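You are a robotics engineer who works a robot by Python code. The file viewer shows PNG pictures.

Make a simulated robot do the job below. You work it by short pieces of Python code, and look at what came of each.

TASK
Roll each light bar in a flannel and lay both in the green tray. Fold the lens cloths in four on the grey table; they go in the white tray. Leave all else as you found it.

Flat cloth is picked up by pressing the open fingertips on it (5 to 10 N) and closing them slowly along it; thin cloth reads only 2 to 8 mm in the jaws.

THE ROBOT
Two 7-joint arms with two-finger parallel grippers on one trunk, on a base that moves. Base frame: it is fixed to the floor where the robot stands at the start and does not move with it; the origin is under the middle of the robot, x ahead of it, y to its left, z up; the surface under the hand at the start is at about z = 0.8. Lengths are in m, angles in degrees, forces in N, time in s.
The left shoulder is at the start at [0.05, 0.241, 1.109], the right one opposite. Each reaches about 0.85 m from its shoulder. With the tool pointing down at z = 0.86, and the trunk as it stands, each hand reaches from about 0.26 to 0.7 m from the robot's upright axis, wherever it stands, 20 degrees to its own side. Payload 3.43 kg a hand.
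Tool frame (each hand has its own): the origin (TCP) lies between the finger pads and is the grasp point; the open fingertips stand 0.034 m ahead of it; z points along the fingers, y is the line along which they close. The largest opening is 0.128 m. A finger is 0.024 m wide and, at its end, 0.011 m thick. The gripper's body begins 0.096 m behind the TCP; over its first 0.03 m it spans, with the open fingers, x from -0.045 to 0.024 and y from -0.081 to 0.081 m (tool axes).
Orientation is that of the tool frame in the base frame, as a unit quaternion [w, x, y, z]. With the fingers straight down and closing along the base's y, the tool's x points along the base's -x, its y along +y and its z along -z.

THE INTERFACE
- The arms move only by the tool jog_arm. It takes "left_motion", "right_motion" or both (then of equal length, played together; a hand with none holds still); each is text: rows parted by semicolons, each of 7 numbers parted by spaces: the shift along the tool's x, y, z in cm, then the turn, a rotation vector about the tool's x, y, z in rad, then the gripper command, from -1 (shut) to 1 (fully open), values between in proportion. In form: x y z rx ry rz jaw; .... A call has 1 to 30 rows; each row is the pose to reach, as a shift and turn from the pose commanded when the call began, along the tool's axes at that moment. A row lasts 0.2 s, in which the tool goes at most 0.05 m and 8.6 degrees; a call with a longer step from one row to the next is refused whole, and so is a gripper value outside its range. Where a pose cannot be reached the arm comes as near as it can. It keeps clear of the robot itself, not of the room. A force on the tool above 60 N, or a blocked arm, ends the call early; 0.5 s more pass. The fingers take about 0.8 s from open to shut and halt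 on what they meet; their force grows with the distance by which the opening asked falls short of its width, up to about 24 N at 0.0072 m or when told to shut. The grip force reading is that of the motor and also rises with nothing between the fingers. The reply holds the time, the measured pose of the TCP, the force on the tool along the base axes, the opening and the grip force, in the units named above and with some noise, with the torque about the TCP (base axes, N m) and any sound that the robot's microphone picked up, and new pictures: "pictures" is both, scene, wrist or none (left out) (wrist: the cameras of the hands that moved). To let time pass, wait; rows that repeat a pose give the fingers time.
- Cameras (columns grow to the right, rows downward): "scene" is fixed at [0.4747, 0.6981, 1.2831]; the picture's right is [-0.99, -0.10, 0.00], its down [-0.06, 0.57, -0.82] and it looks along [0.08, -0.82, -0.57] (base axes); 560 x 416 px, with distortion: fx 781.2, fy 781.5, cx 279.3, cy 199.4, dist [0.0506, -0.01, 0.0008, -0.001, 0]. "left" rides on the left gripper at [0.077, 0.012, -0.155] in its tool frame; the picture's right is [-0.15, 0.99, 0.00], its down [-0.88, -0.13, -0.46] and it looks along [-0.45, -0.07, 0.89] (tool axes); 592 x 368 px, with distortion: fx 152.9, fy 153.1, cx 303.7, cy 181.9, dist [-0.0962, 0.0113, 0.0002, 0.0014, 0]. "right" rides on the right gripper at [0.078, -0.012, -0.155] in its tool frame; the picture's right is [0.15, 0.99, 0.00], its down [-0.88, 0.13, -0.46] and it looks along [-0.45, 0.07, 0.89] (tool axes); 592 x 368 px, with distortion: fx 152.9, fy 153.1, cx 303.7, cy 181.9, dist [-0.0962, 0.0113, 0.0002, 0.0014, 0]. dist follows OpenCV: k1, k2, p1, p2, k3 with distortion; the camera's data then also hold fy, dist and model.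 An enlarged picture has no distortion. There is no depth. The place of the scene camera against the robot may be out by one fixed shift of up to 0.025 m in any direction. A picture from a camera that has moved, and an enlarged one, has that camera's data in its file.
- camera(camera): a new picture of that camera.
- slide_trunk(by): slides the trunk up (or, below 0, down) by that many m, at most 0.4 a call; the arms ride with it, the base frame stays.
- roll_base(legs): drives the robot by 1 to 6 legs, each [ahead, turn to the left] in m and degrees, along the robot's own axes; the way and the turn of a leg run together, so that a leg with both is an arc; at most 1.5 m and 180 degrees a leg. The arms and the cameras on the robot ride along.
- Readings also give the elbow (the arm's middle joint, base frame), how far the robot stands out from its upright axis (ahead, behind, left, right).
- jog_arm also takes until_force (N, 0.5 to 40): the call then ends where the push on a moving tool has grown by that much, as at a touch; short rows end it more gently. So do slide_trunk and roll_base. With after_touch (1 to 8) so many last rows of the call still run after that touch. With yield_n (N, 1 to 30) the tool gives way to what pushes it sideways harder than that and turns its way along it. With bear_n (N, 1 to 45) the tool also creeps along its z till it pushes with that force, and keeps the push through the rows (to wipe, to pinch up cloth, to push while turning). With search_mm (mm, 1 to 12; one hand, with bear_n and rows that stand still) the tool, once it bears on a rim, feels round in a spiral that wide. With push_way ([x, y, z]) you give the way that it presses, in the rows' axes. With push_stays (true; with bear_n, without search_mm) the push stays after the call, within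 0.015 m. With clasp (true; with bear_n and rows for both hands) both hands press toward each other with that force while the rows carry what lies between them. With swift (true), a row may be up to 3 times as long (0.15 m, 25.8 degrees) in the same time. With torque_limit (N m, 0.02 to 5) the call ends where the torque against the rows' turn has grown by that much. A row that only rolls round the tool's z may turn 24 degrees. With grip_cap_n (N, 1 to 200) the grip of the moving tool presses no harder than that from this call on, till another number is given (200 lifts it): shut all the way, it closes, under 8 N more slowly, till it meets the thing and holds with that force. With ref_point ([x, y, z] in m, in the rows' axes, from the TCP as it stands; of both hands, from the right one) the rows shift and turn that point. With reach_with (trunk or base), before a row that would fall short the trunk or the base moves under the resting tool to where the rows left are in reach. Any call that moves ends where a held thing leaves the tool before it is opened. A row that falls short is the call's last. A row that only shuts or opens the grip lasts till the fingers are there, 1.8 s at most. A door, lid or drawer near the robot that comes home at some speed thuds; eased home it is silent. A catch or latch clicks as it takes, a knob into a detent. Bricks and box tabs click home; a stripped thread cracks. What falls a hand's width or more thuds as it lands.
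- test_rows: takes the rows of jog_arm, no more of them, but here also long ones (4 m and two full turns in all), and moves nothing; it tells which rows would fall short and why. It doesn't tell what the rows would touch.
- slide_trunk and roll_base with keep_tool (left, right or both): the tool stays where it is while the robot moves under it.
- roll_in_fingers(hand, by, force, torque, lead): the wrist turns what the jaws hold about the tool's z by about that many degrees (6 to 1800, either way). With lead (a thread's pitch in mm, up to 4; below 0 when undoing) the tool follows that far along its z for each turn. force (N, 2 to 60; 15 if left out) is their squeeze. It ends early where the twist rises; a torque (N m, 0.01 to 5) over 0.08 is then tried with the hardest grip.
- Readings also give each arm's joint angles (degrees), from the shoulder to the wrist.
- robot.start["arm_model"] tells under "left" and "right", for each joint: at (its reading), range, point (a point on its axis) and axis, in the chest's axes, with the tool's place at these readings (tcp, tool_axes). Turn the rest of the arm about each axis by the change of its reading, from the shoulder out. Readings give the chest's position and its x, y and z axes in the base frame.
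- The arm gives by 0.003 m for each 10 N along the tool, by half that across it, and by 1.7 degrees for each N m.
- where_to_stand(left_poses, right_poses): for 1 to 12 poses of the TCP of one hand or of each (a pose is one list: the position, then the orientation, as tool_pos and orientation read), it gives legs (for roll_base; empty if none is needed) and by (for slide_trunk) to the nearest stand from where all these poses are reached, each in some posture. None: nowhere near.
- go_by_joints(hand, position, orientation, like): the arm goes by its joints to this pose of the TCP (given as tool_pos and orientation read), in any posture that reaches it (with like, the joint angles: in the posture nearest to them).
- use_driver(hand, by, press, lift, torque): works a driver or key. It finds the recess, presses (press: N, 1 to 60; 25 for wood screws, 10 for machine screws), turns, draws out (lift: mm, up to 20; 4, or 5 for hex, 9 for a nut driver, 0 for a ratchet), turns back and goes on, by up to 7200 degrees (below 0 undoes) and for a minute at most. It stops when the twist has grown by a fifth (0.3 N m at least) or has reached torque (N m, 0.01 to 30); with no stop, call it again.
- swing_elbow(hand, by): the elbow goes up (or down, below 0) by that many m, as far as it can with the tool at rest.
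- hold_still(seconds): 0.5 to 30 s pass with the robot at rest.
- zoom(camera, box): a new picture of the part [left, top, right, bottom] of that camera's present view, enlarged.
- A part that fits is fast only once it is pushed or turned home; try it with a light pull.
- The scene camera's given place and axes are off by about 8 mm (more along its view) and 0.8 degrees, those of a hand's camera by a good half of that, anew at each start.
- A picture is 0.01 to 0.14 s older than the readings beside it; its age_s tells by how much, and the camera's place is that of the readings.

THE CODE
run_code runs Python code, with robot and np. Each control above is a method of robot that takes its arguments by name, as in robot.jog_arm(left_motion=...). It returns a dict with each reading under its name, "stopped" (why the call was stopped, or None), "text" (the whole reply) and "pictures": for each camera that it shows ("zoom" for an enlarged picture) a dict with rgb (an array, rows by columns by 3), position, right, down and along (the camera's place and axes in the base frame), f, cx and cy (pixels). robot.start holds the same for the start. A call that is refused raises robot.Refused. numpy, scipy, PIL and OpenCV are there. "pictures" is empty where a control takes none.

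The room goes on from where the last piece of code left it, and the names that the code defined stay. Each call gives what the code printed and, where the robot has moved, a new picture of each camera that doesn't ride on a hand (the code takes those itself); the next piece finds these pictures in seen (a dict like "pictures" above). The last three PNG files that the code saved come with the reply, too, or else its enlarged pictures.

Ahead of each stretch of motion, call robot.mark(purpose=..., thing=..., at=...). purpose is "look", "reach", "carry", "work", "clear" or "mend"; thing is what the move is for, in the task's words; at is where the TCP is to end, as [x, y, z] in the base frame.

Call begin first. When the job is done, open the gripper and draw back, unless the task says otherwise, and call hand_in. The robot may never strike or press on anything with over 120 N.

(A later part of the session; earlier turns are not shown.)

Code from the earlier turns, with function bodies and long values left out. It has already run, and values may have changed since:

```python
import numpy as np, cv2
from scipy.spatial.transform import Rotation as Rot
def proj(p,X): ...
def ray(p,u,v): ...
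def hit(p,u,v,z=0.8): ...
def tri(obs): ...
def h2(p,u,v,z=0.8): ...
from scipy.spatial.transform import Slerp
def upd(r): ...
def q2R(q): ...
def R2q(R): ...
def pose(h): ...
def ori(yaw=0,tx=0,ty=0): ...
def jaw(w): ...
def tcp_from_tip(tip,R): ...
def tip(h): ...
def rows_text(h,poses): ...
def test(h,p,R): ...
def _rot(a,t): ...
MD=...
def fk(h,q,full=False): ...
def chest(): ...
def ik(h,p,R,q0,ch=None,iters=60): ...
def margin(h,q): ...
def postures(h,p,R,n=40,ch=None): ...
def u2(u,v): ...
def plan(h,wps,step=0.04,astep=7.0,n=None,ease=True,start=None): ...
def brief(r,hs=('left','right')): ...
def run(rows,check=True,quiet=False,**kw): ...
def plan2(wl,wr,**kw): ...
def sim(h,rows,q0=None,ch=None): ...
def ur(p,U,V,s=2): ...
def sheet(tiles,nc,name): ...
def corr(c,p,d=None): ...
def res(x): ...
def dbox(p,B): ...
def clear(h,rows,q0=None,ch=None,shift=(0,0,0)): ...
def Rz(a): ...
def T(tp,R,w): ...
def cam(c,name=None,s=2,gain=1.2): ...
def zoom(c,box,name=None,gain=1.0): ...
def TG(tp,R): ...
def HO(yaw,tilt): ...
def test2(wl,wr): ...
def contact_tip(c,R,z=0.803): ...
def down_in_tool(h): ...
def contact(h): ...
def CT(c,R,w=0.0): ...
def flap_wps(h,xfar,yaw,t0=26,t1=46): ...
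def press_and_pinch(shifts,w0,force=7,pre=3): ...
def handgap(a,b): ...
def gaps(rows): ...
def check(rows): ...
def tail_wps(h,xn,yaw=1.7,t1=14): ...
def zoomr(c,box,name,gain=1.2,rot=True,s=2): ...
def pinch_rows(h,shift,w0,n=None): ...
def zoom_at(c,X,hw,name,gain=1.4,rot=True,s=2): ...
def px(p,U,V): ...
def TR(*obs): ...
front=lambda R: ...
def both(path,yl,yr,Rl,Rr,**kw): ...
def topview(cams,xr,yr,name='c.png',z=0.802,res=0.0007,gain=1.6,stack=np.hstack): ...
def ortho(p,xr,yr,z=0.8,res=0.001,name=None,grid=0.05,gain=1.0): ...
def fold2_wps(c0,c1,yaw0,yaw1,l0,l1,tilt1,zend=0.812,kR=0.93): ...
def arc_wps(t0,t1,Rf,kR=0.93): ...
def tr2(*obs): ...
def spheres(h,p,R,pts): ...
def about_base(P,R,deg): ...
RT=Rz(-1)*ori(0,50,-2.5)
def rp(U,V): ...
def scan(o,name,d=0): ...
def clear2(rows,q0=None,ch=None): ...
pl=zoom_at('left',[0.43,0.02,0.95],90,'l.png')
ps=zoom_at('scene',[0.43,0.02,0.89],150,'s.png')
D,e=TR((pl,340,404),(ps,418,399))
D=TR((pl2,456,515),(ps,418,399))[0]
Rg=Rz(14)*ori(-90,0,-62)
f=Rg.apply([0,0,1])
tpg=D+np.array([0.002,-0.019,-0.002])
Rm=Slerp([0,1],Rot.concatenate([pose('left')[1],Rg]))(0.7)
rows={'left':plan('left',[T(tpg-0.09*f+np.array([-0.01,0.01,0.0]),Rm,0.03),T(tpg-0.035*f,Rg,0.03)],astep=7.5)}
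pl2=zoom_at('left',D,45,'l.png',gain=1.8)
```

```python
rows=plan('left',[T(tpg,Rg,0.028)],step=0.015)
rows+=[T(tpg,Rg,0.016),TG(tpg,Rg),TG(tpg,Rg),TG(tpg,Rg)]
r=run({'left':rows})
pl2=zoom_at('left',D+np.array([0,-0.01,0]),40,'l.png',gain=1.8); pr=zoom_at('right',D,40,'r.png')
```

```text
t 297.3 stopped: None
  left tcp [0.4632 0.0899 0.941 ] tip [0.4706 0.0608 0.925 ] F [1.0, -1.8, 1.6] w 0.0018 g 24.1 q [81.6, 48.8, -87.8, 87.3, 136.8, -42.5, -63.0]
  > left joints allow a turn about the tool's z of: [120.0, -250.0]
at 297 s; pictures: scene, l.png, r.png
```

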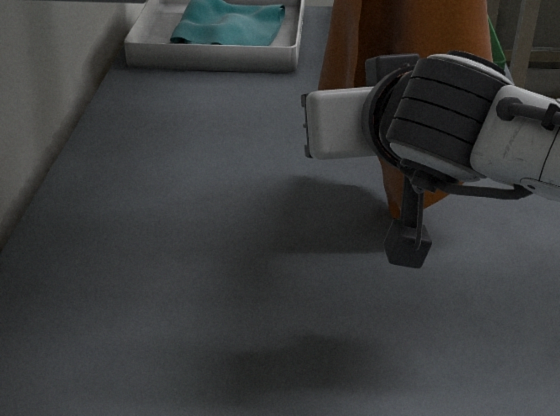

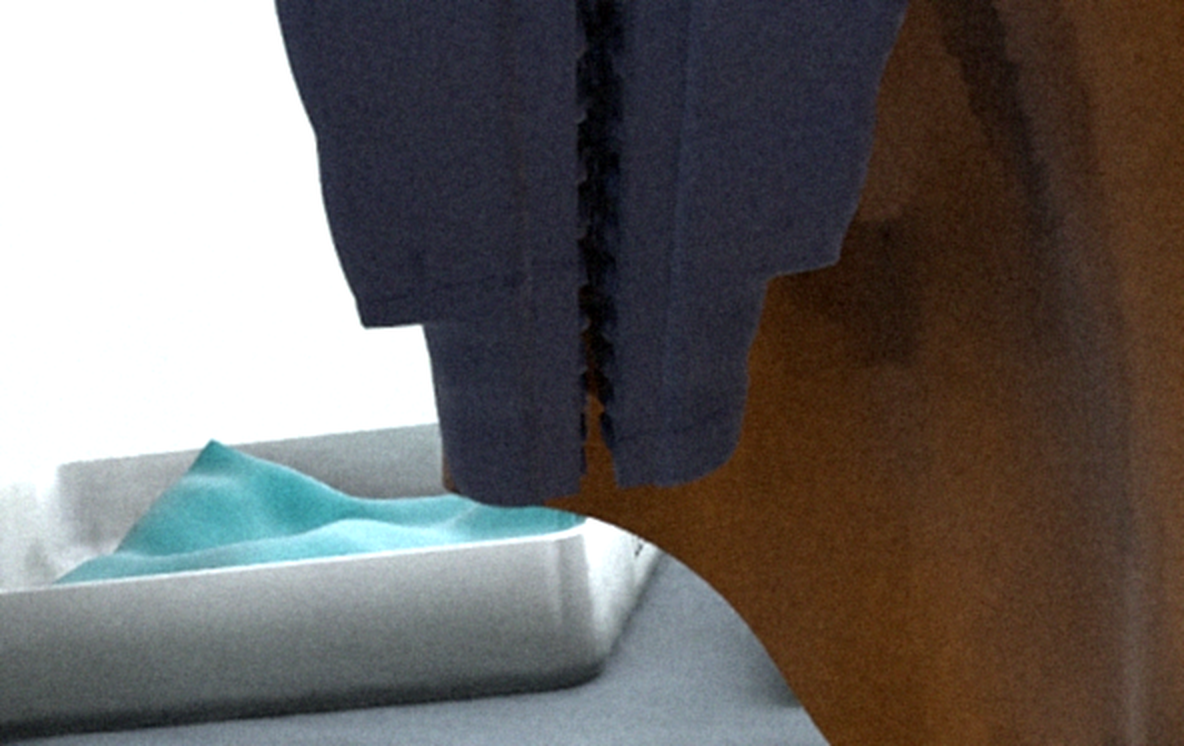

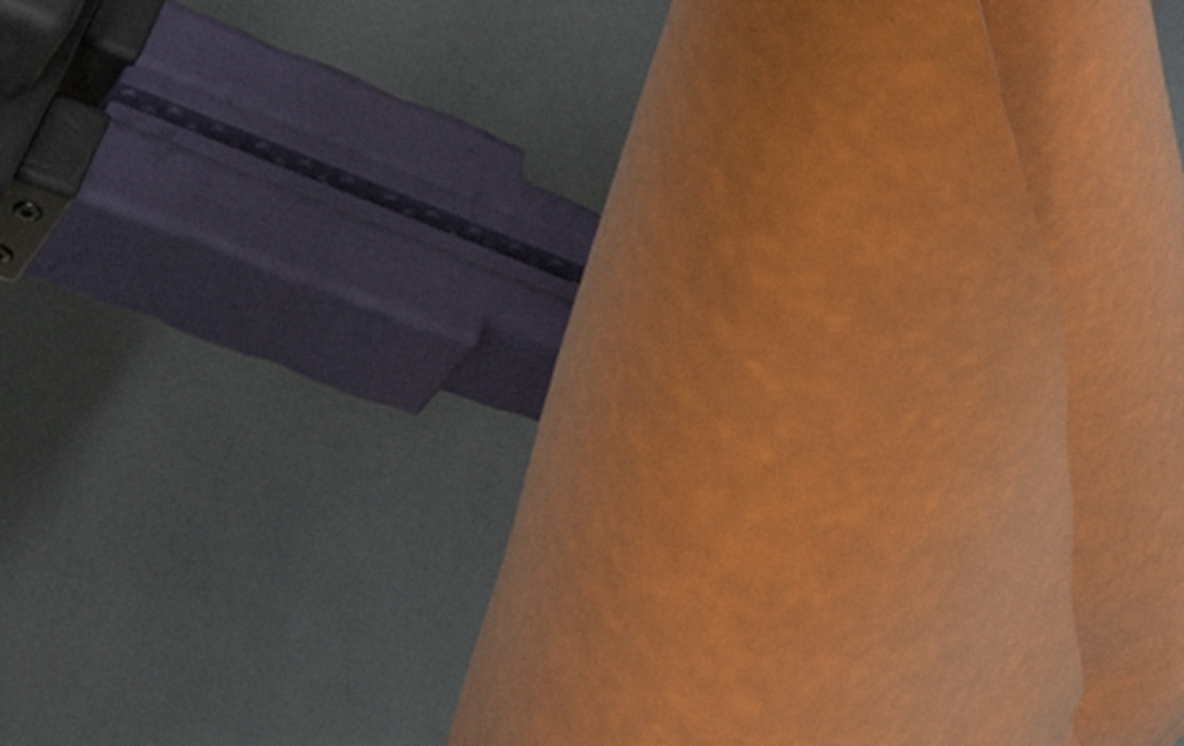

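```python
c0,C0=chest()
def simall(deg,yl=0.343,yr=0.06,RL=None,RR=None,dx=0):
    ch=(c0+np.array([dx,0,0]),Rz(deg).as_matrix()@C0)
    out={}
    for h,y,Rh in (('left',yl,RL),('right',yr,RR)):
        P,R=about_base(*pose(h),deg); P=P+np.array([dx,0,0])
        path=[(0.34,1.12),(0.345,1.075),(0.41,1.025),(0.49,0.965),(0.565,0.915),(0.49,0.928),(0.42,0.905),(0.367,0.855),(0.34,0.814)]
        rows=plan(h,[TG((x,y,z),Rh) for x,z in path],start=(P,R,-1),step=0.03)
        o=clear(h,rows,ch=ch); out[h]=(rows,o)
        qs=np.array([x[0] for x in o]); print('   min',qs.min(0).round(),'max',qs.max(0).round())
        if h=='left': clear2(rows,ch=ch)
    return ch,out
for deg in (0,10,20):
    print('--- base',deg)
    ch,out=simall(deg,RL=Rz(-4)*ori(-60,44,0),RR=Rz(6)*ori(50,44,0))
    # flat grasp
    rows,o=out['left']; RF=Rz(2.5)*ori(0,0,-62)
    r2=plan('left',[T((0.36,0.385,0.85),Rz(0)*ori(-20,15,-40),0.04),T((0.398,0.385,0.815),RF,0.04),T((0.396,0.34,0.803),RF,0.04)]+arc_wps([0.396,0.34,0.803],[0.402,0.058,0.815],lambda s:Rz(2.5)*ori(0,0,-62+97*min(1,s*1.05))),start=rows[-1])
    o2=clear('left',r2,q0=o[-1][0],ch=ch); clear2(r2,q0=o[-1][0],ch=ch)
    qs=np.array([x[0] for x in o2]); print('   min',qs.min(0).round(),'max',qs.max(0).round())
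    rows,o=out['right']
    r3=plan('right',[T((0.36,-0.05,0.92),HO(0,50),0.04),T((0.416,0.175,0.86),RT,0.04),T((0.416,0.175,0.812),RT,0.04)],start=rows[-1])
    o3=clear('right',r3,q0=o[-1][0],ch=ch)
```

```text
--- base 0
left rows 38 ik True shelf clearance 0.070 at row 25 min margin 6 q end [  90.   94. -115.  138.   30.  -46.    5.] elbow [-0.056  0.552  1.099]
   min [  84.   52. -115.   91.   30.  -90.  -60.] max [128.  94. -82. 138. 135. -43.   5.]
left shelf-2 clearance 0.078 at row 34
right rows 32 ik True shelf clearance 0.047 at row 19 min margin 17 q end [ 104.   -6. -119.  115. -130.   79. -102.] elbow [ 0.249 -0.191  1.175]
   min [ 104.   -6. -119.   74. -130.   59. -149.] max [ 137.    9.  -87.  115.  -83.   90. -102.]
left rows 37 ik True shelf clearance 0.097 at row 32 min margin 0 q end [  99.  -19. -129.   47.  110.  -98.   60.] elbow [0.235 0.125 1.141]
left shelf-2 clearance 0.055 at row 16
   min [  73.  -19. -129.   26.   34. -100.  -32.] max [ 119.   97. -103.  138.  164.  -46.   62.]
right rows 22 ik True shelf clearance 0.239 at row 16 min margin 0 q end [  84.  -23. -108.   73. -140.   87.  -74.] elbow [ 0.225 -0.102  1.071]
--- base 10
left rows 35 ik True shelf clearance 0.070 at row 22 min margin 13 q end [  91.   76. -114.  131.   33.  -46.    6.] elbow [-0.054  0.554  1.101]
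   min [  85.   43. -114.   83.   33.  -79.  -59.] max [129.  76. -89. 131. 135. -43.   6.]
left shelf-2 clearance 0.076 at row 34
right rows 31 ik True shelf clearance 0.047 at row 18 min margin 22 q end [ 103.    3. -120.  122. -131.   86.  -97.] elbow [ 0.291 -0.174  1.168]
   min [ 103.    3. -120.   77. -131.   63. -141.] max [138.  17. -88. 122. -83.  92. -97.]
left rows 37 ik False shelf clearance 0.004 at row 33 min margin 0 q end [  85.  -23.  -87.    2.   76. -101.   21.] elbow [0.203 0.158 1.087]
left shelf-2 clearance 0.055 at row 16
   min [  72.  -23. -117.    2.   37. -110.  -35.] max [101.  78. -84. 131. 164. -45.  21.]
right rows 22 ik True shelf clearance 0.211 at row 14 min margin 2 q end [  90.  -14. -113.   83. -133.   89.  -63.] elbow [ 0.267 -0.085  1.103]
--- base 20
left rows 33 ik True shelf clearance 0.070 at row 20 min margin 21 q end [  94.   58. -115.  123.   37.  -43.    6.] elbow [-0.058  0.544  1.111]
   min [  86.   25. -115.   69.   37.  -68.  -59.] max [129.  58. -89. 123. 135. -41.   6.]
left shelf-2 clearance 0.086 at row 32
right rows 31 ik True shelf clearance 0.047 at row 18 min margin 14 q end [ 101.   12. -121.  130. -132.   93.  -91.] elbow [ 0.331 -0.151  1.157]
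   min [ 101.   11. -121.   78. -132.   69. -136.] max [139.  29. -88. 130. -82.  97. -91.]
left rows 37 ik False shelf clearance 0.031 at row 33 min margin 0 q end [ 86. -23. -87.   2.  86. -96.  11.] elbow [0.171 0.208 1.09 ]
left shelf-2 clearance 0.056 at row 15
   min [  74.  -23. -117.    2.   41. -107.  -37.] max [103.  59. -81. 122. 158. -40.  11.]
right rows 22 ik False shelf clearance 0.171 at row 1 min margin 0 q end [ 104.  -10. -126.   92. -119.   82.  -49.] elbow [ 0.284 -0.042  1.167]
at 297 s; pictures: none, as the robot has not moved
```

```python
def loc(h,X): p,R=pose(h); return R.inv().apply(np.asarray(X)-p)
cr=contact('right'); u=(cr-D)/np.linalg.norm(cr-D)
eL=loc('left',D+0.018*u); eR=loc('right',cr); cL=loc('left',D)
print(eL,eR,cL)
def edge(rows): return np.array([np.linalg.norm(a[0]+a[1].apply(eL)-b[0]-b[1].apply(eR)) for a,b in zip(rows['left'],rows['right'])])
print('now',edge({'left':[pose('left')],'right':[pose('right')]}))
RLh=Rz(-4)*ori(-60,44,0); RRh=Rz(6)*ori(50,44,0)
YL,YR=0.343,0.066
def mid(Ra,Rb,s): return Slerp([0,1],Rot.concatenate([Ra,Rb]))(s)
Rl0,Rr0=pose('left')[1],pose('right')[1]
wl=[TG((0.435,0.20,1.01),mid(Rl0,RLh,0.45)),TG((0.375,0.31,1.105),mid(Rl0,RLh,0.85)),TG((0.345,YL,1.135),RLh)]
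wr=[TG((0.41,0.035,1.195),mid(Rr0,RRh,0.45)),TG((0.365,0.055,1.15),mid(Rr0,RRh,0.85)),TG((0.345,YR,1.135),RRh)]
rows=plan2(wl,wr,step=0.028)
print(edge(rows).round(3)); check(rows); clear2(rows['left'])
a=rows['left'][-1]; print('left corner',a[0]+a[1].apply(cL), 'leave',a[0]+a[1].apply(eL)); b=rows['right'][-1]; print('right',b[0]+b[1].apply(eR))
```

```text
[-0.0098 -0.0005  0.0108] [0.012 0.    0.034] [0.007  0.0026 0.0164]
now [0.2807]
[0.277 0.27  0.262 0.254 0.247 0.241 0.238 0.236 0.235 0.236 0.239 0.244 0.252 0.261 0.27  0.276 0.28 ]
left rows 17 ik True shelf clearance 0.073 at row 1 min margin 21 q end [134.  81. -88. 123.  94. -90. -20.] elbow [-0.003  0.544  1.158]
right rows 17 ik True shelf clearance 0.258 at row 0 min margin 27 q end [ 136.    6.  -89.  101.  -88.   87. -139.] elbow [ 0.167 -0.254  1.33 ]
hand gap 0.144 at row 14
left shelf-2 clearance 0.095 at row 16
left corner [0.3325 0.3513 1.1468] leave [0.3315 0.3351 1.1548]
right [0.3404 0.0563 1.1296]
at 297 s; pictures: none, as the robot has not moved
```

```python
YL,YR=0.343,0.0705
OL=np.array([0.005,0,-0.008])
wl=[TG((0.435,0.205,1.005),mid(Rl0,RLh,0.45)),TG((0.378,0.315,1.098),mid(Rl0,RLh,0.85)),TG(np.array((0.345,YL,1.135))+OL,RLh)]
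wr=[TG((0.41,0.035,1.195),mid(Rr0,RRh,0.45)),TG((0.365,0.057,1.15),mid(Rr0,RRh,0.85)),TG((0.345,YR,1.135),RRh)]
rows=plan2(wl,wr,step=0.028)
print(edge(rows).round(3))
robot.mark(purpose='work',thing='orange lens cloth',at=[float(x) for x in wl[-1][0]])
r=run(rows)
ps=cam('scene','s.png',gain=1.5); pr=cam('right','r.png'); pl=cam('left','l.png')
```

```text
[0.277 0.271 0.263 0.256 0.25  0.246 0.243 0.242 0.242 0.244 0.248 0.254 0.261 0.268 0.272 0.275]
t 301.7 stopped: None
  left tcp [0.3272 0.3443 1.1505] tip [0.3508 0.3427 1.126 ] F [-1.0, -1.1, 1.3] w 0.0018 g 24.2 q [129.7, 81.0, -84.8, 123.8, 92.2, -89.2, -20.2]
  right tcp [0.3217 0.0683 1.1599] tip [0.3451 0.0706 1.1353] F [-0.7, 0.5, 1.7] w 0.0013 g 24.2 q [136.0, 5.1, -89.4, 99.9, -87.9, 86.6, -139.1]
  > left joints allow a turn about the tool's z of: [150.0, -190.0]
  > right joints allow a turn about the tool's z of: [310.0, -30.0]
at 303 s; pictures: scene, s.png, r.png, l.png
```

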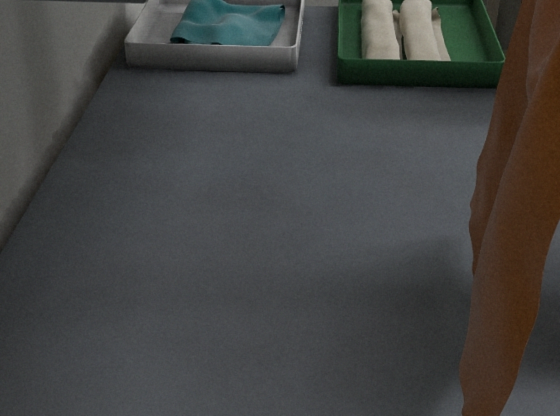

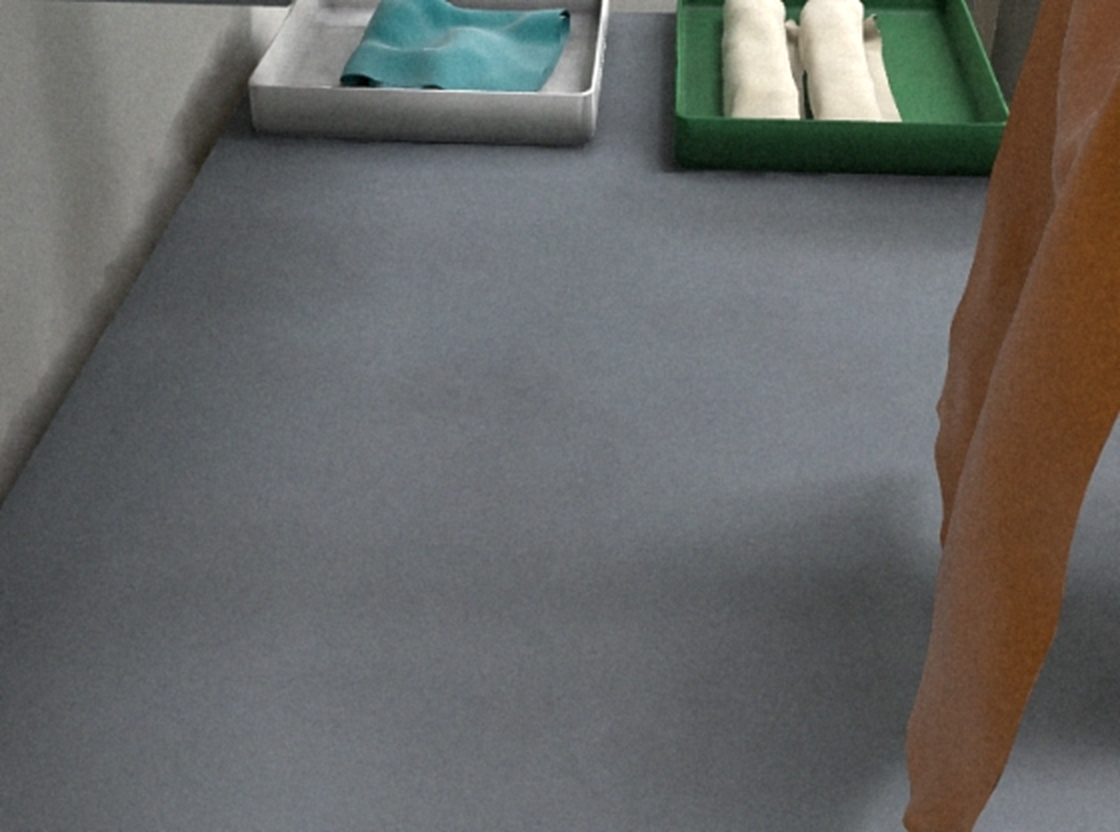

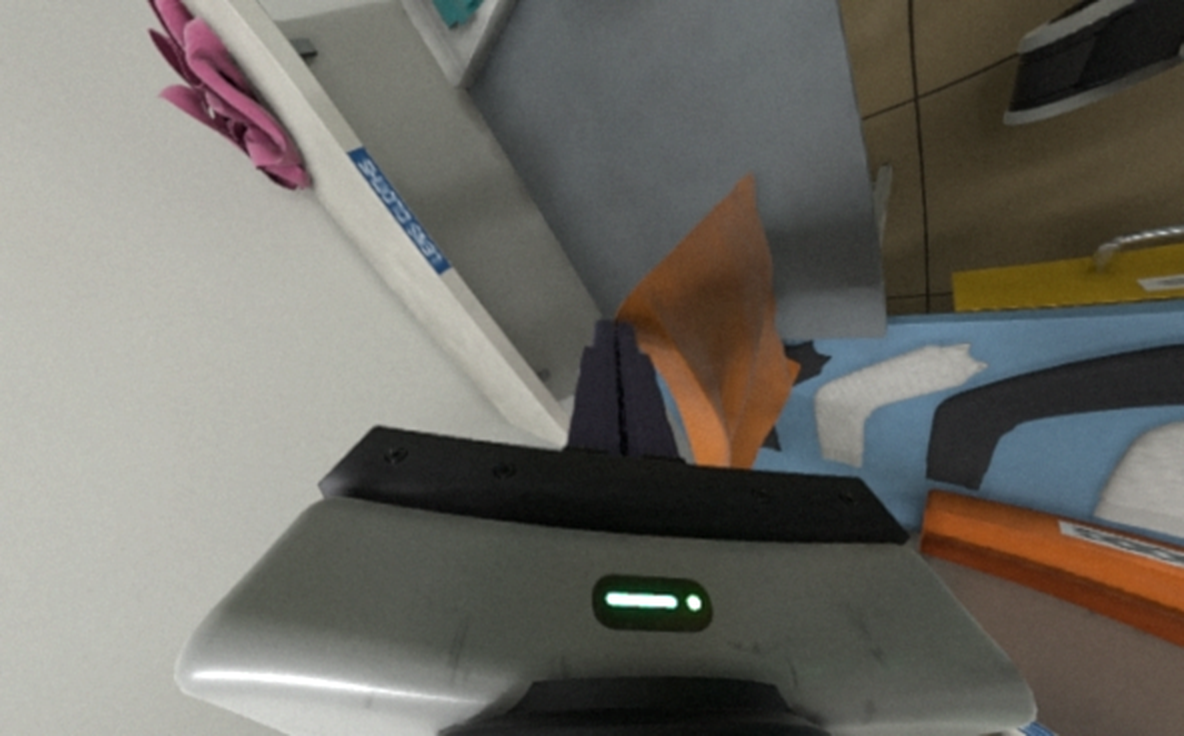

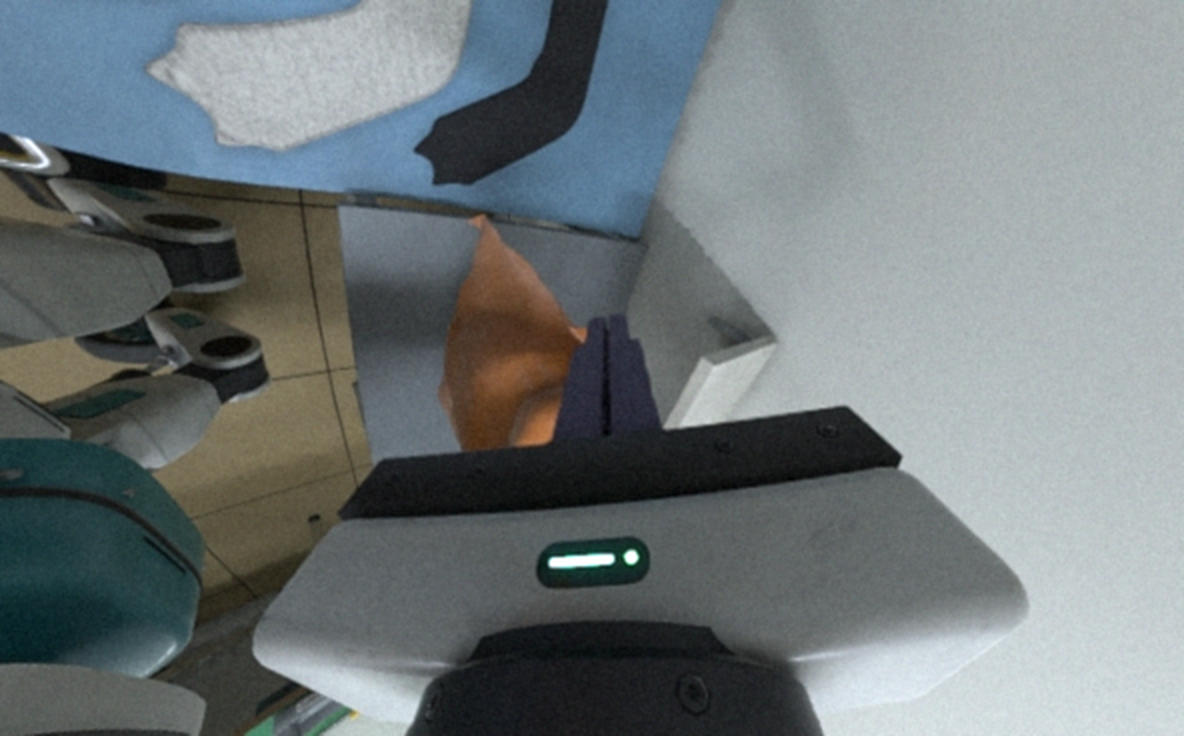

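```python
za=zoom_at('left',[0.33,0.33,0.83],30,'l.png',gain=1.6); zb=zoom_at('right',[0.33,0.33,0.83],30,'r.png',gain=1.6); zc=zoom_at('right',[0.335,0.06,0.83],30,'z.png',gain=1.6)
print(TR((pl,481,214),(pr,800,365)),TR((pl,440,390),(pr,750,174)))
```

```text
(array([0.6175, 0.0302, 1.2375]), np.float64(1.3)) (array([0.5403, 0.2732, 1.2546]), np.float64(48.7))
at 303 s; pictures: l.png, r.png, z.png
```

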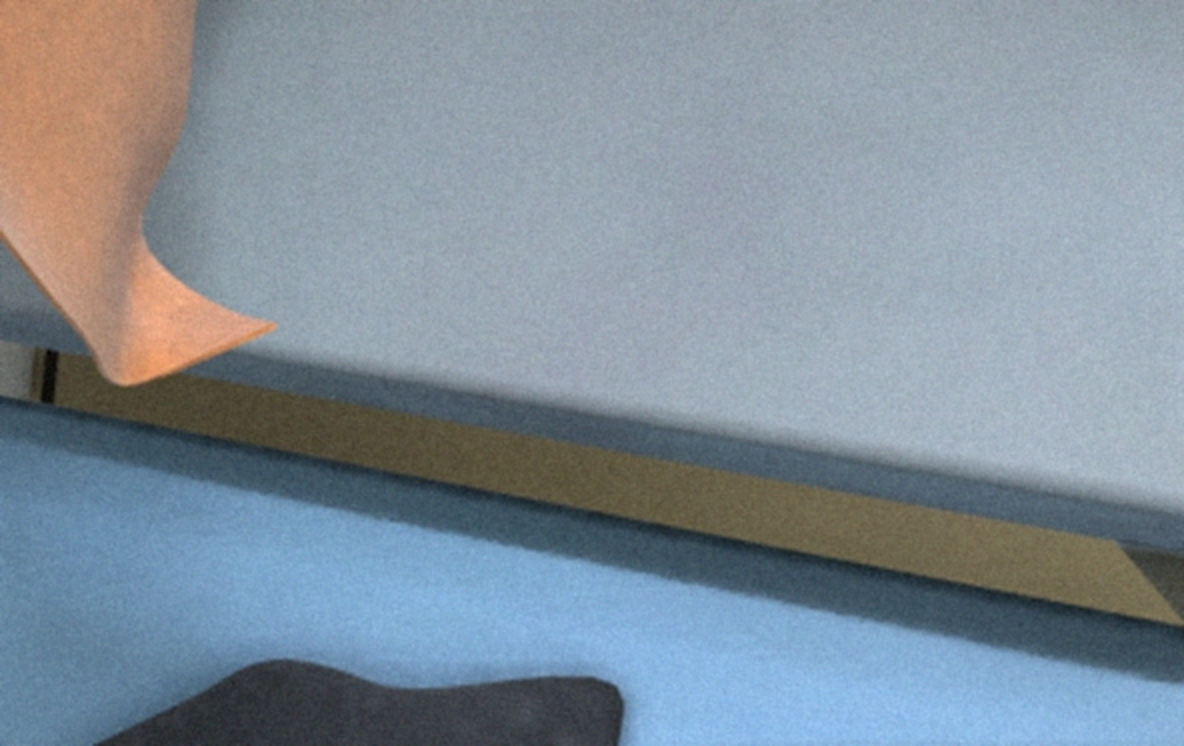

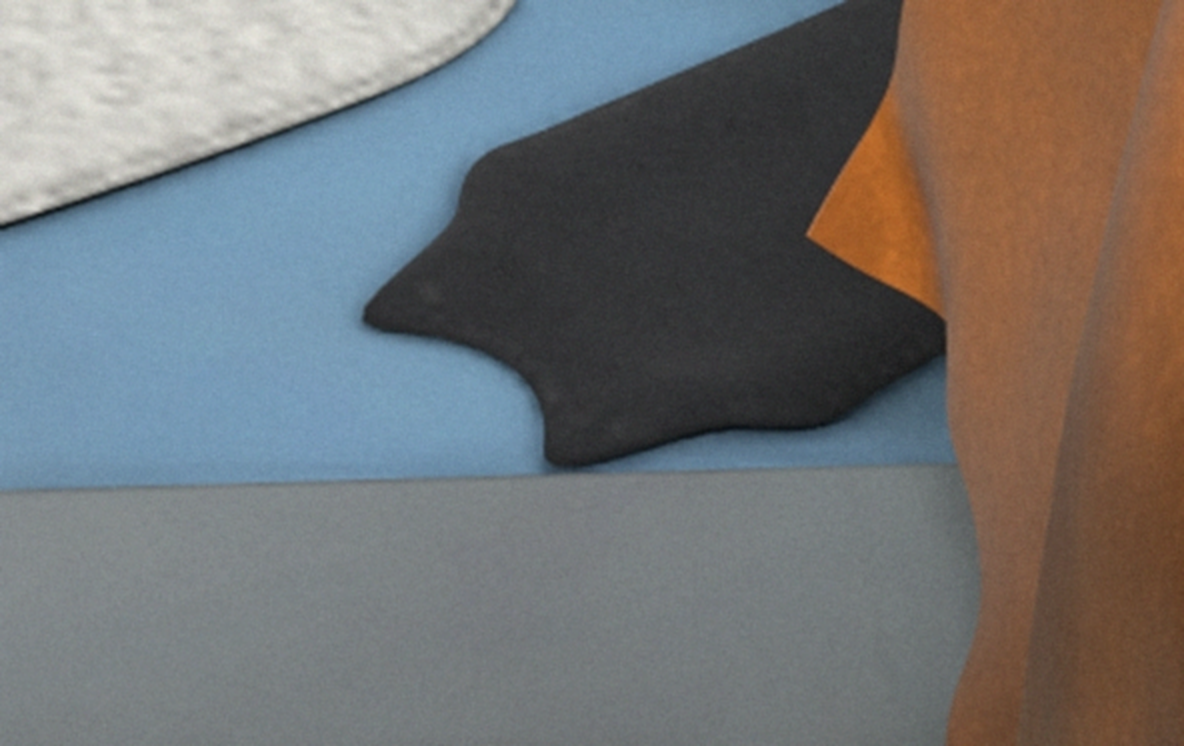

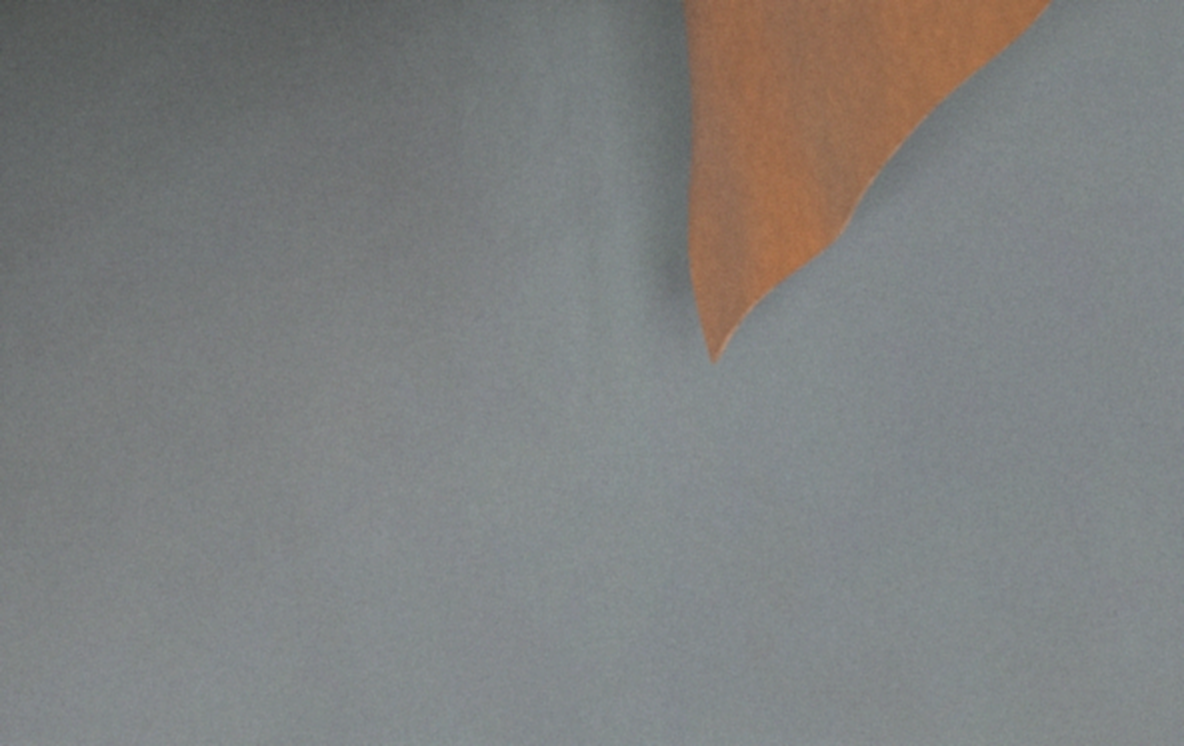

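```python
print(TR((za,275,326),(zb,806,235)))
print(hit(zc,*px(zc,715,364),0.83),hit(zc,*px(zc,715,364),0.82))
print(hit(za,*px(za,125,385),0.85))
print('table edge',hit(zb,*px(zb,0,492),0.8),hit(zb,*px(zb,950,464),0.8),hit(za,*px(za,300,358),0.8),hit(za,*px(za,1180,512),0.8))
zd=zoom_at('left',[0.35,0.06,0.83],30,'l.png',gain=1.6); zs=zoom_at('scene',[0.35,0.06,0.85],60,'s.png',gain=2)
```

```text
(array([0.3564, 0.3399, 0.8544]), np.float64(3.5))
[0.3478 0.0509 0.83  ] [0.3516 0.0524 0.82  ]
[0.3791 0.3509 0.85  ]
table edge [0.255  0.3258 0.8   ] [0.3939 0.3304 0.8   ] [0.3749 0.3322 0.8   ] [0.2669 0.3291 0.8   ]
at 303 s; pictures: l.png, s.png
```

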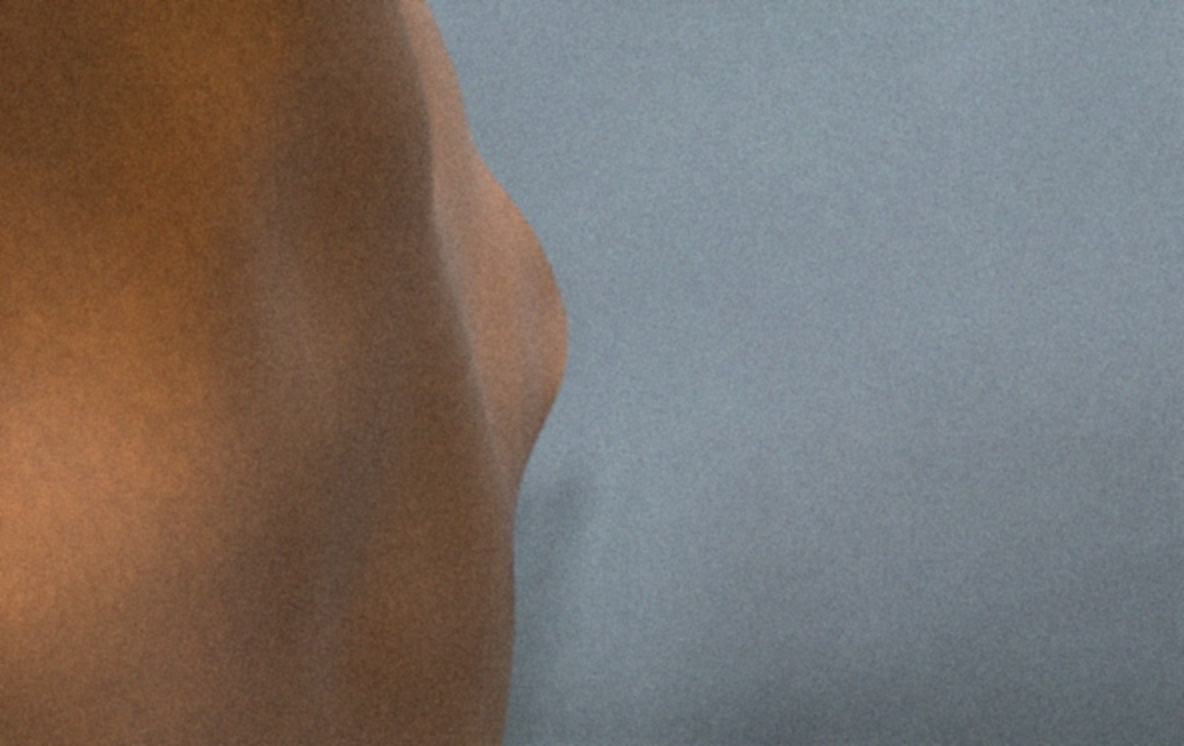

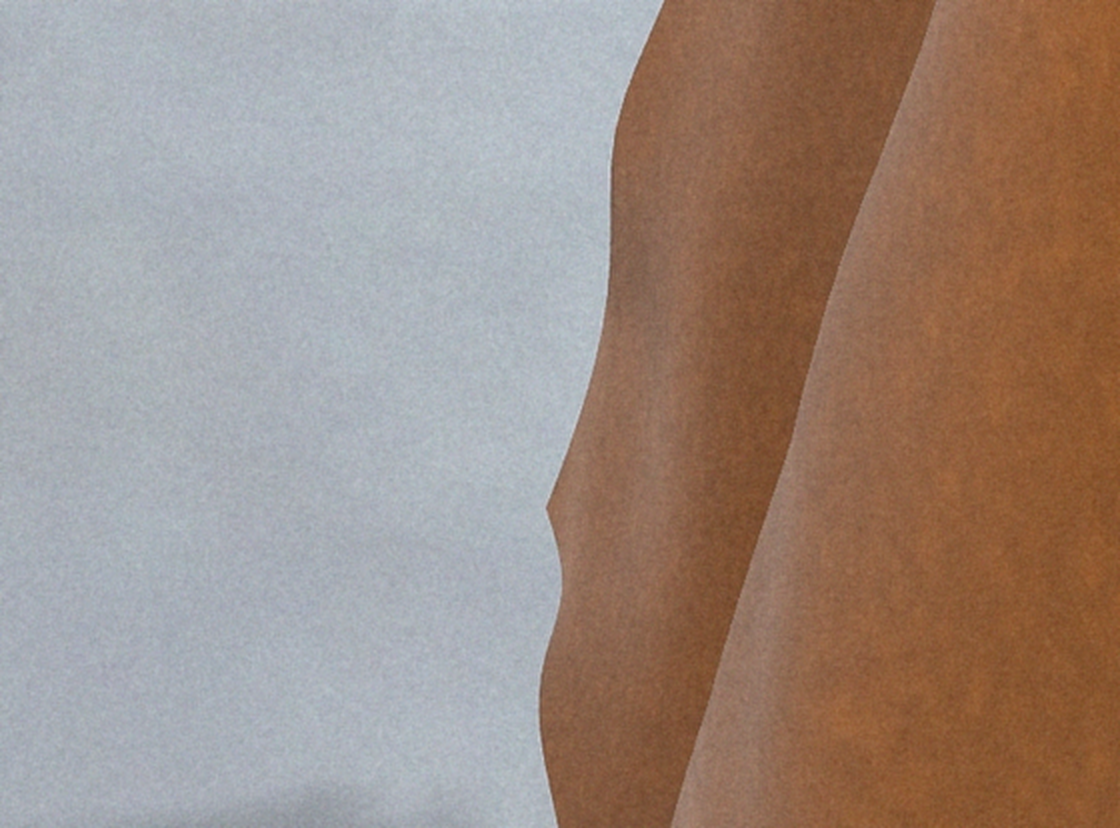

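```python
print(TR((zs,547,508),(zc,715,364)))
def two(path,dy=0.0,RL=None,RR=None,**kw):
    RL=RL if RL is not None else RLh; RR=RR if RR is not None else RRh
    wl=[TG(np.array((x,YL+dy,z))+OL,RL) for x,z in path]; wr=[TG((x,YR+dy,z),RR) for x,z in path]
    return plan2(wl,wr,**kw)
rows=two([(0.338,1.10),(0.358,1.068),(0.415,1.022),(0.49,0.965),(0.555,0.918)],dy=0.002,step=0.025)
print(edge(rows).round(3)); check(rows); clear2(rows['left'])
robot.mark(purpose='work',thing='orange lens cloth',at=[float(x) for x in rows['left'][-1][0]])
r=run(rows)
ps=cam('scene','s.png',gain=1.5); topview(['left','right'],(0.28,0.60),(0.0,0.40),'c.png',res=0.0007)
```

```text
(array([0.348 , 0.0505, 0.8316]), np.float64(3.1))
[0.275 0.275 0.275 0.275 0.275 0.275 0.275 0.275 0.275 0.275 0.275 0.275 0.275 0.275 0.275 0.275]
left rows 16 ik True shelf clearance 0.077 at row 15 min margin 14 q end [ 101.   61. -105.   95.   67.  -47.  -19.] elbow [0.112 0.504 1.134]
right rows 16 ik True shelf clearance 0.051 at row 15 min margin 21 q end [ 107.   -2. -113.   74. -112.   59. -147.] elbow [ 0.248 -0.211  1.192]
hand gap 0.140 at row 0
left shelf-2 clearance 0.082 at row 3
t 306.5 stopped: None
  left tcp [0.5364 0.3467 0.935 ] tip [0.56   0.345  0.9106] F [-2.5, -1.8, 1.4] w 0.0018 g 24.1 q [102.4, 61.1, -107.2, 95.4, 67.8, -46.4, -18.3]
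  right tcp [0.5319 0.0711 0.9423] tip [0.5555 0.0734 0.918 ] F [-3.2, 1.4, 0.4] w 0.0013 g 24.1 q [107.3, -2.5, -113.7, 73.6, -111.9, 59.2, -147.3]
  > left joints allow a turn about the tool's z of: [160.0, -200.0]
  > right joints allow a turn about the tool's z of: [350.0, -30.0]
at 307 s; pictures: scene, s.png, c.png
```

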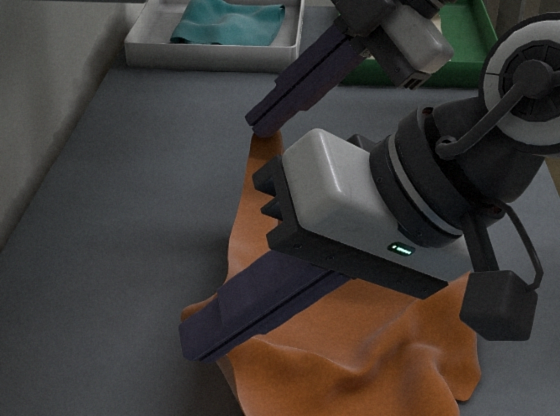

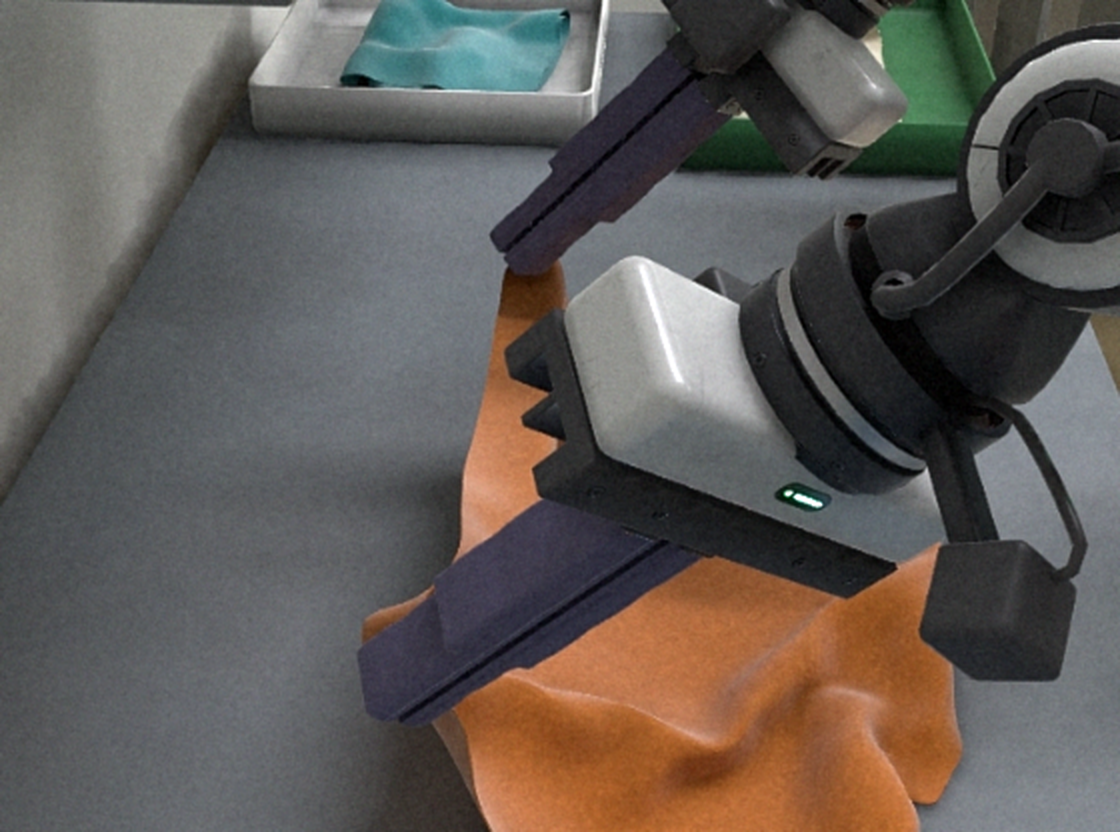

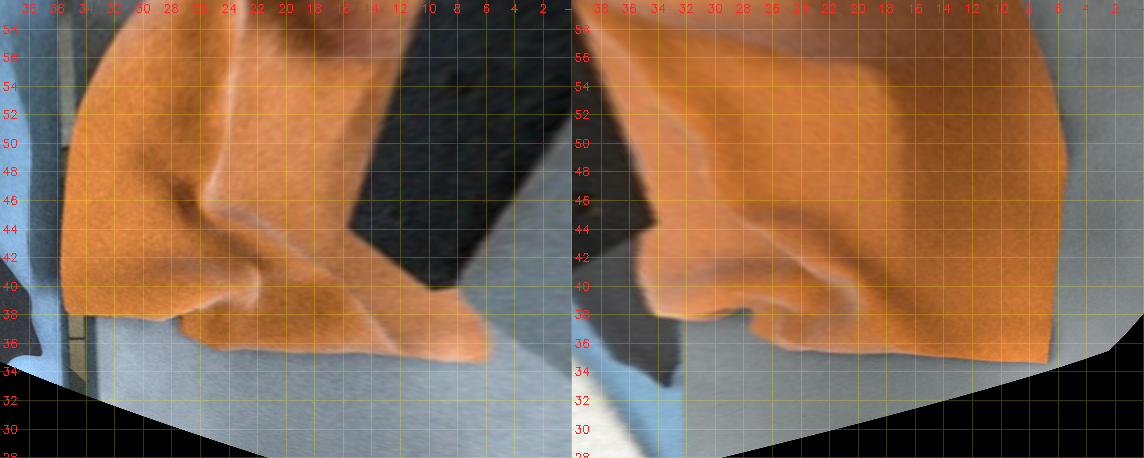

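```python
za=zoom_at('left',[0.42,0.25,0.805],70,'l.png',gain=1.3); zb=zoom_at('right',[0.42,0.24,0.805],70,'r.png',gain=1.3); zs=zoom_at('scene',[0.41,0.22,0.805],110,'s.png',gain=1.5)
```

```text
at 307 s; pictures: l.png, r.png, s.png
```

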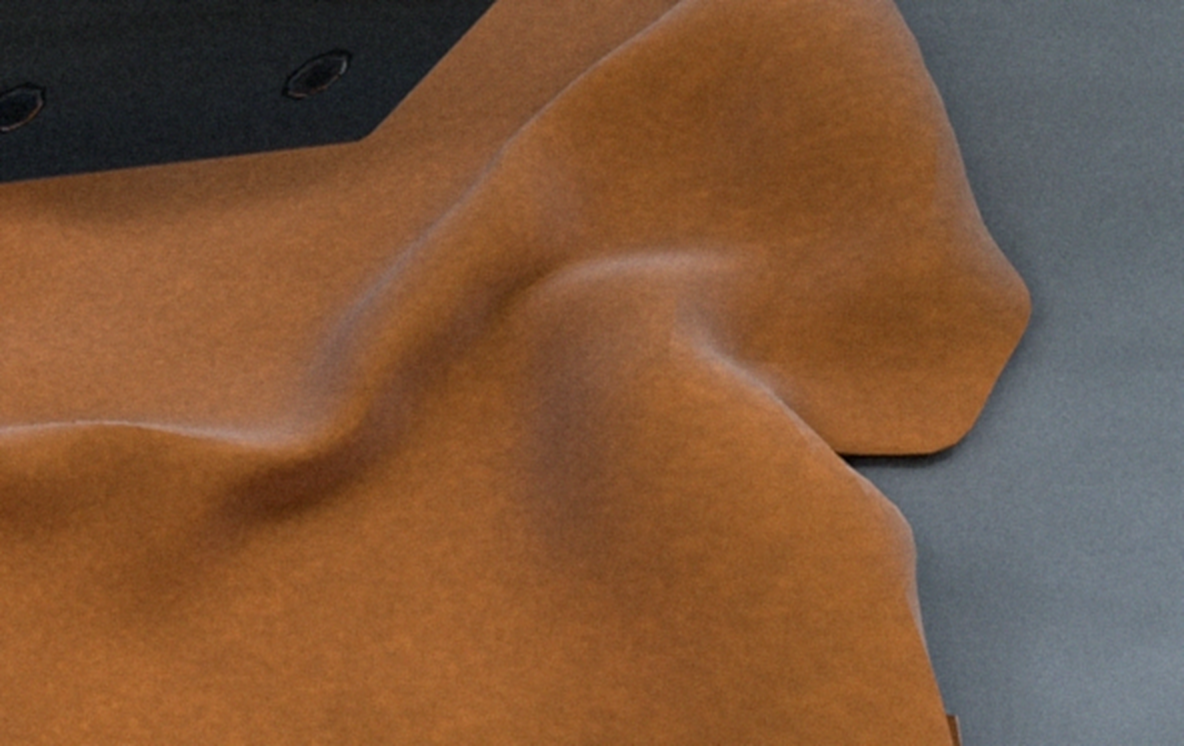

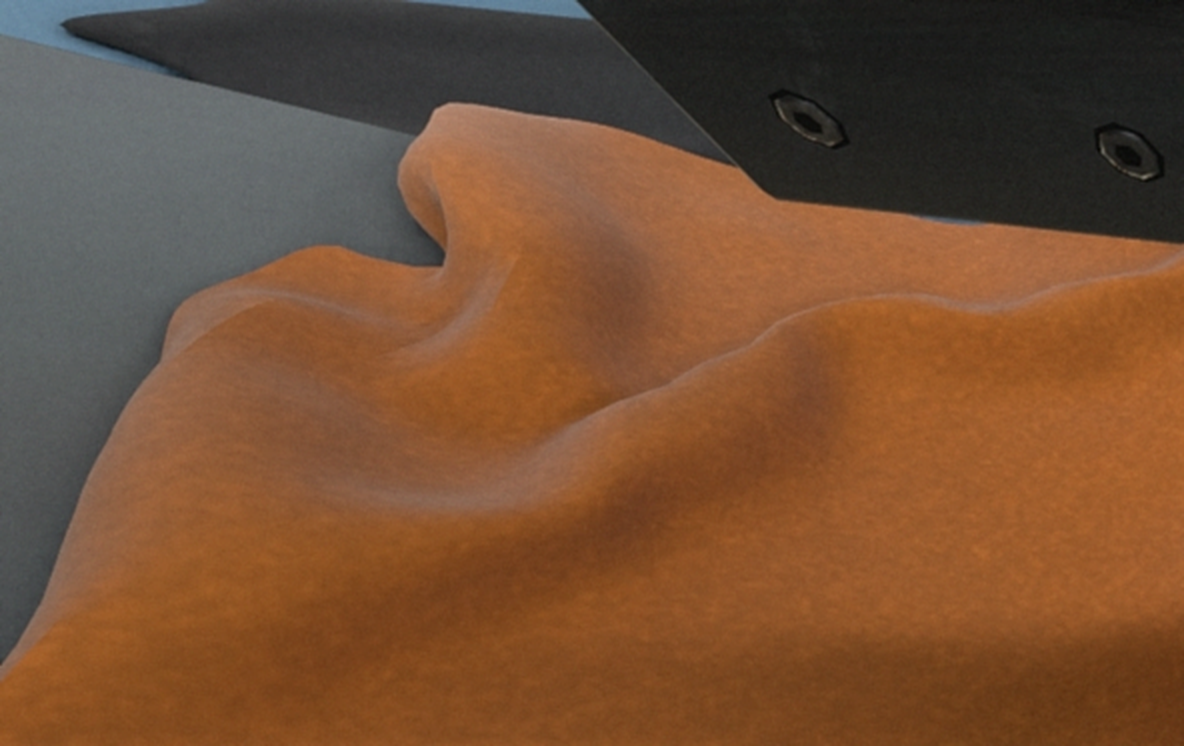

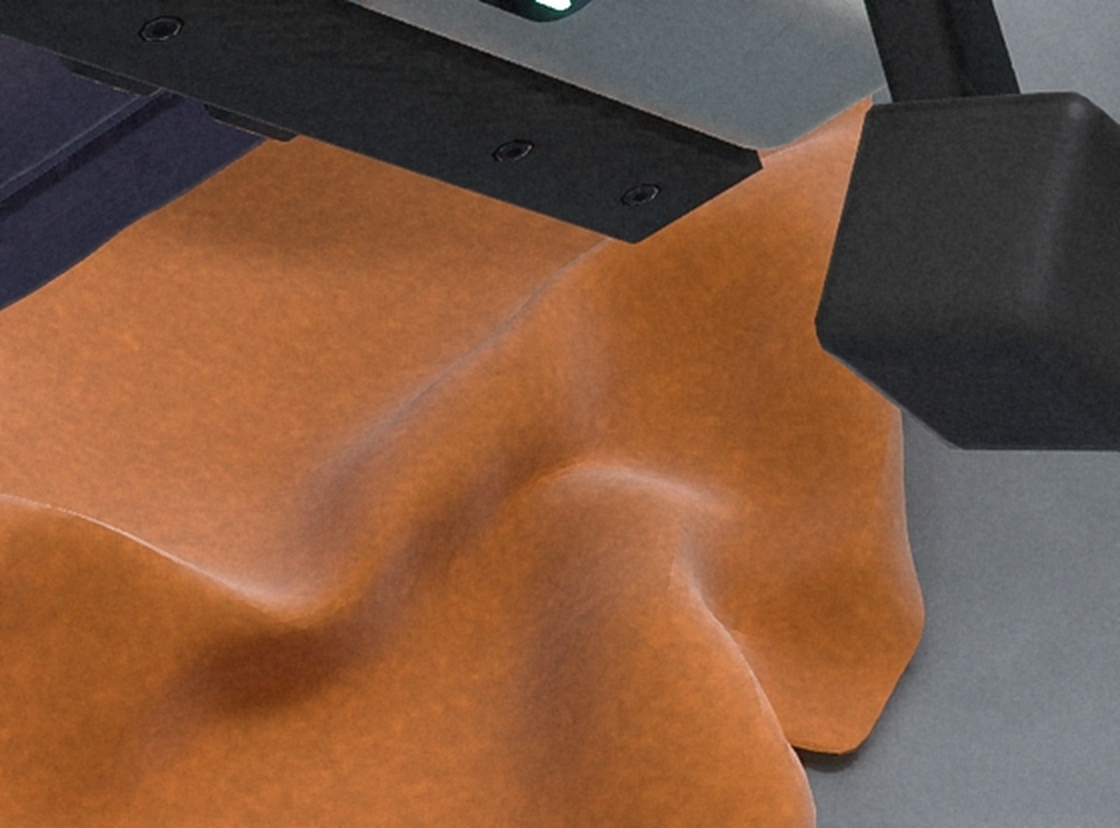

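```python
rows=two([(0.47,1.03),(0.385,1.12),(0.295,1.135)],dy=0.002,step=0.03)
print(edge(rows).round(3)); check(rows); clear2(rows['left'])
robot.mark(purpose='mend',thing='orange lens cloth',at=[float(x) for x in rows['left'][-1][0]])
r=run(rows)
ps=cam('scene','s.png',gain=1.5)
za=zoom_at('left',[0.32,0.28,0.85],70,'l.png',gain=1.5); zb=zoom_at('right',[0.32,0.15,0.85],80,'r.png',gain=1.5)
```

```text
[0.274 0.274 0.275 0.275 0.275 0.275 0.275 0.275 0.275 0.275 0.275 0.275 0.275 0.275 0.275]
left rows 15 ik True shelf clearance 0.072 at row 1 min margin 14 q end [139.  87. -86. 130.  98. -94. -19.] elbow [-0.028  0.55   1.137]
right rows 15 ik True shelf clearance 0.047 at row 1 min margin 21 q end [ 141.    4.  -87.  106.  -83.   88. -133.] elbow [ 0.146 -0.245  1.349]
hand gap 0.140 at row 0
left shelf-2 clearance 0.084 at row 14
NOT RUN: right hand would fall short: row 14, 15 (row 14: the arm would meet the robot's body; short by 0.018 m and 0.0 degrees; the last pose is in reach with the trunk moved by 0.05 m; with reach_with the robot looks for a place from which the rows are in reach)
at 307 s; pictures: scene, s.png, l.png, r.png
```

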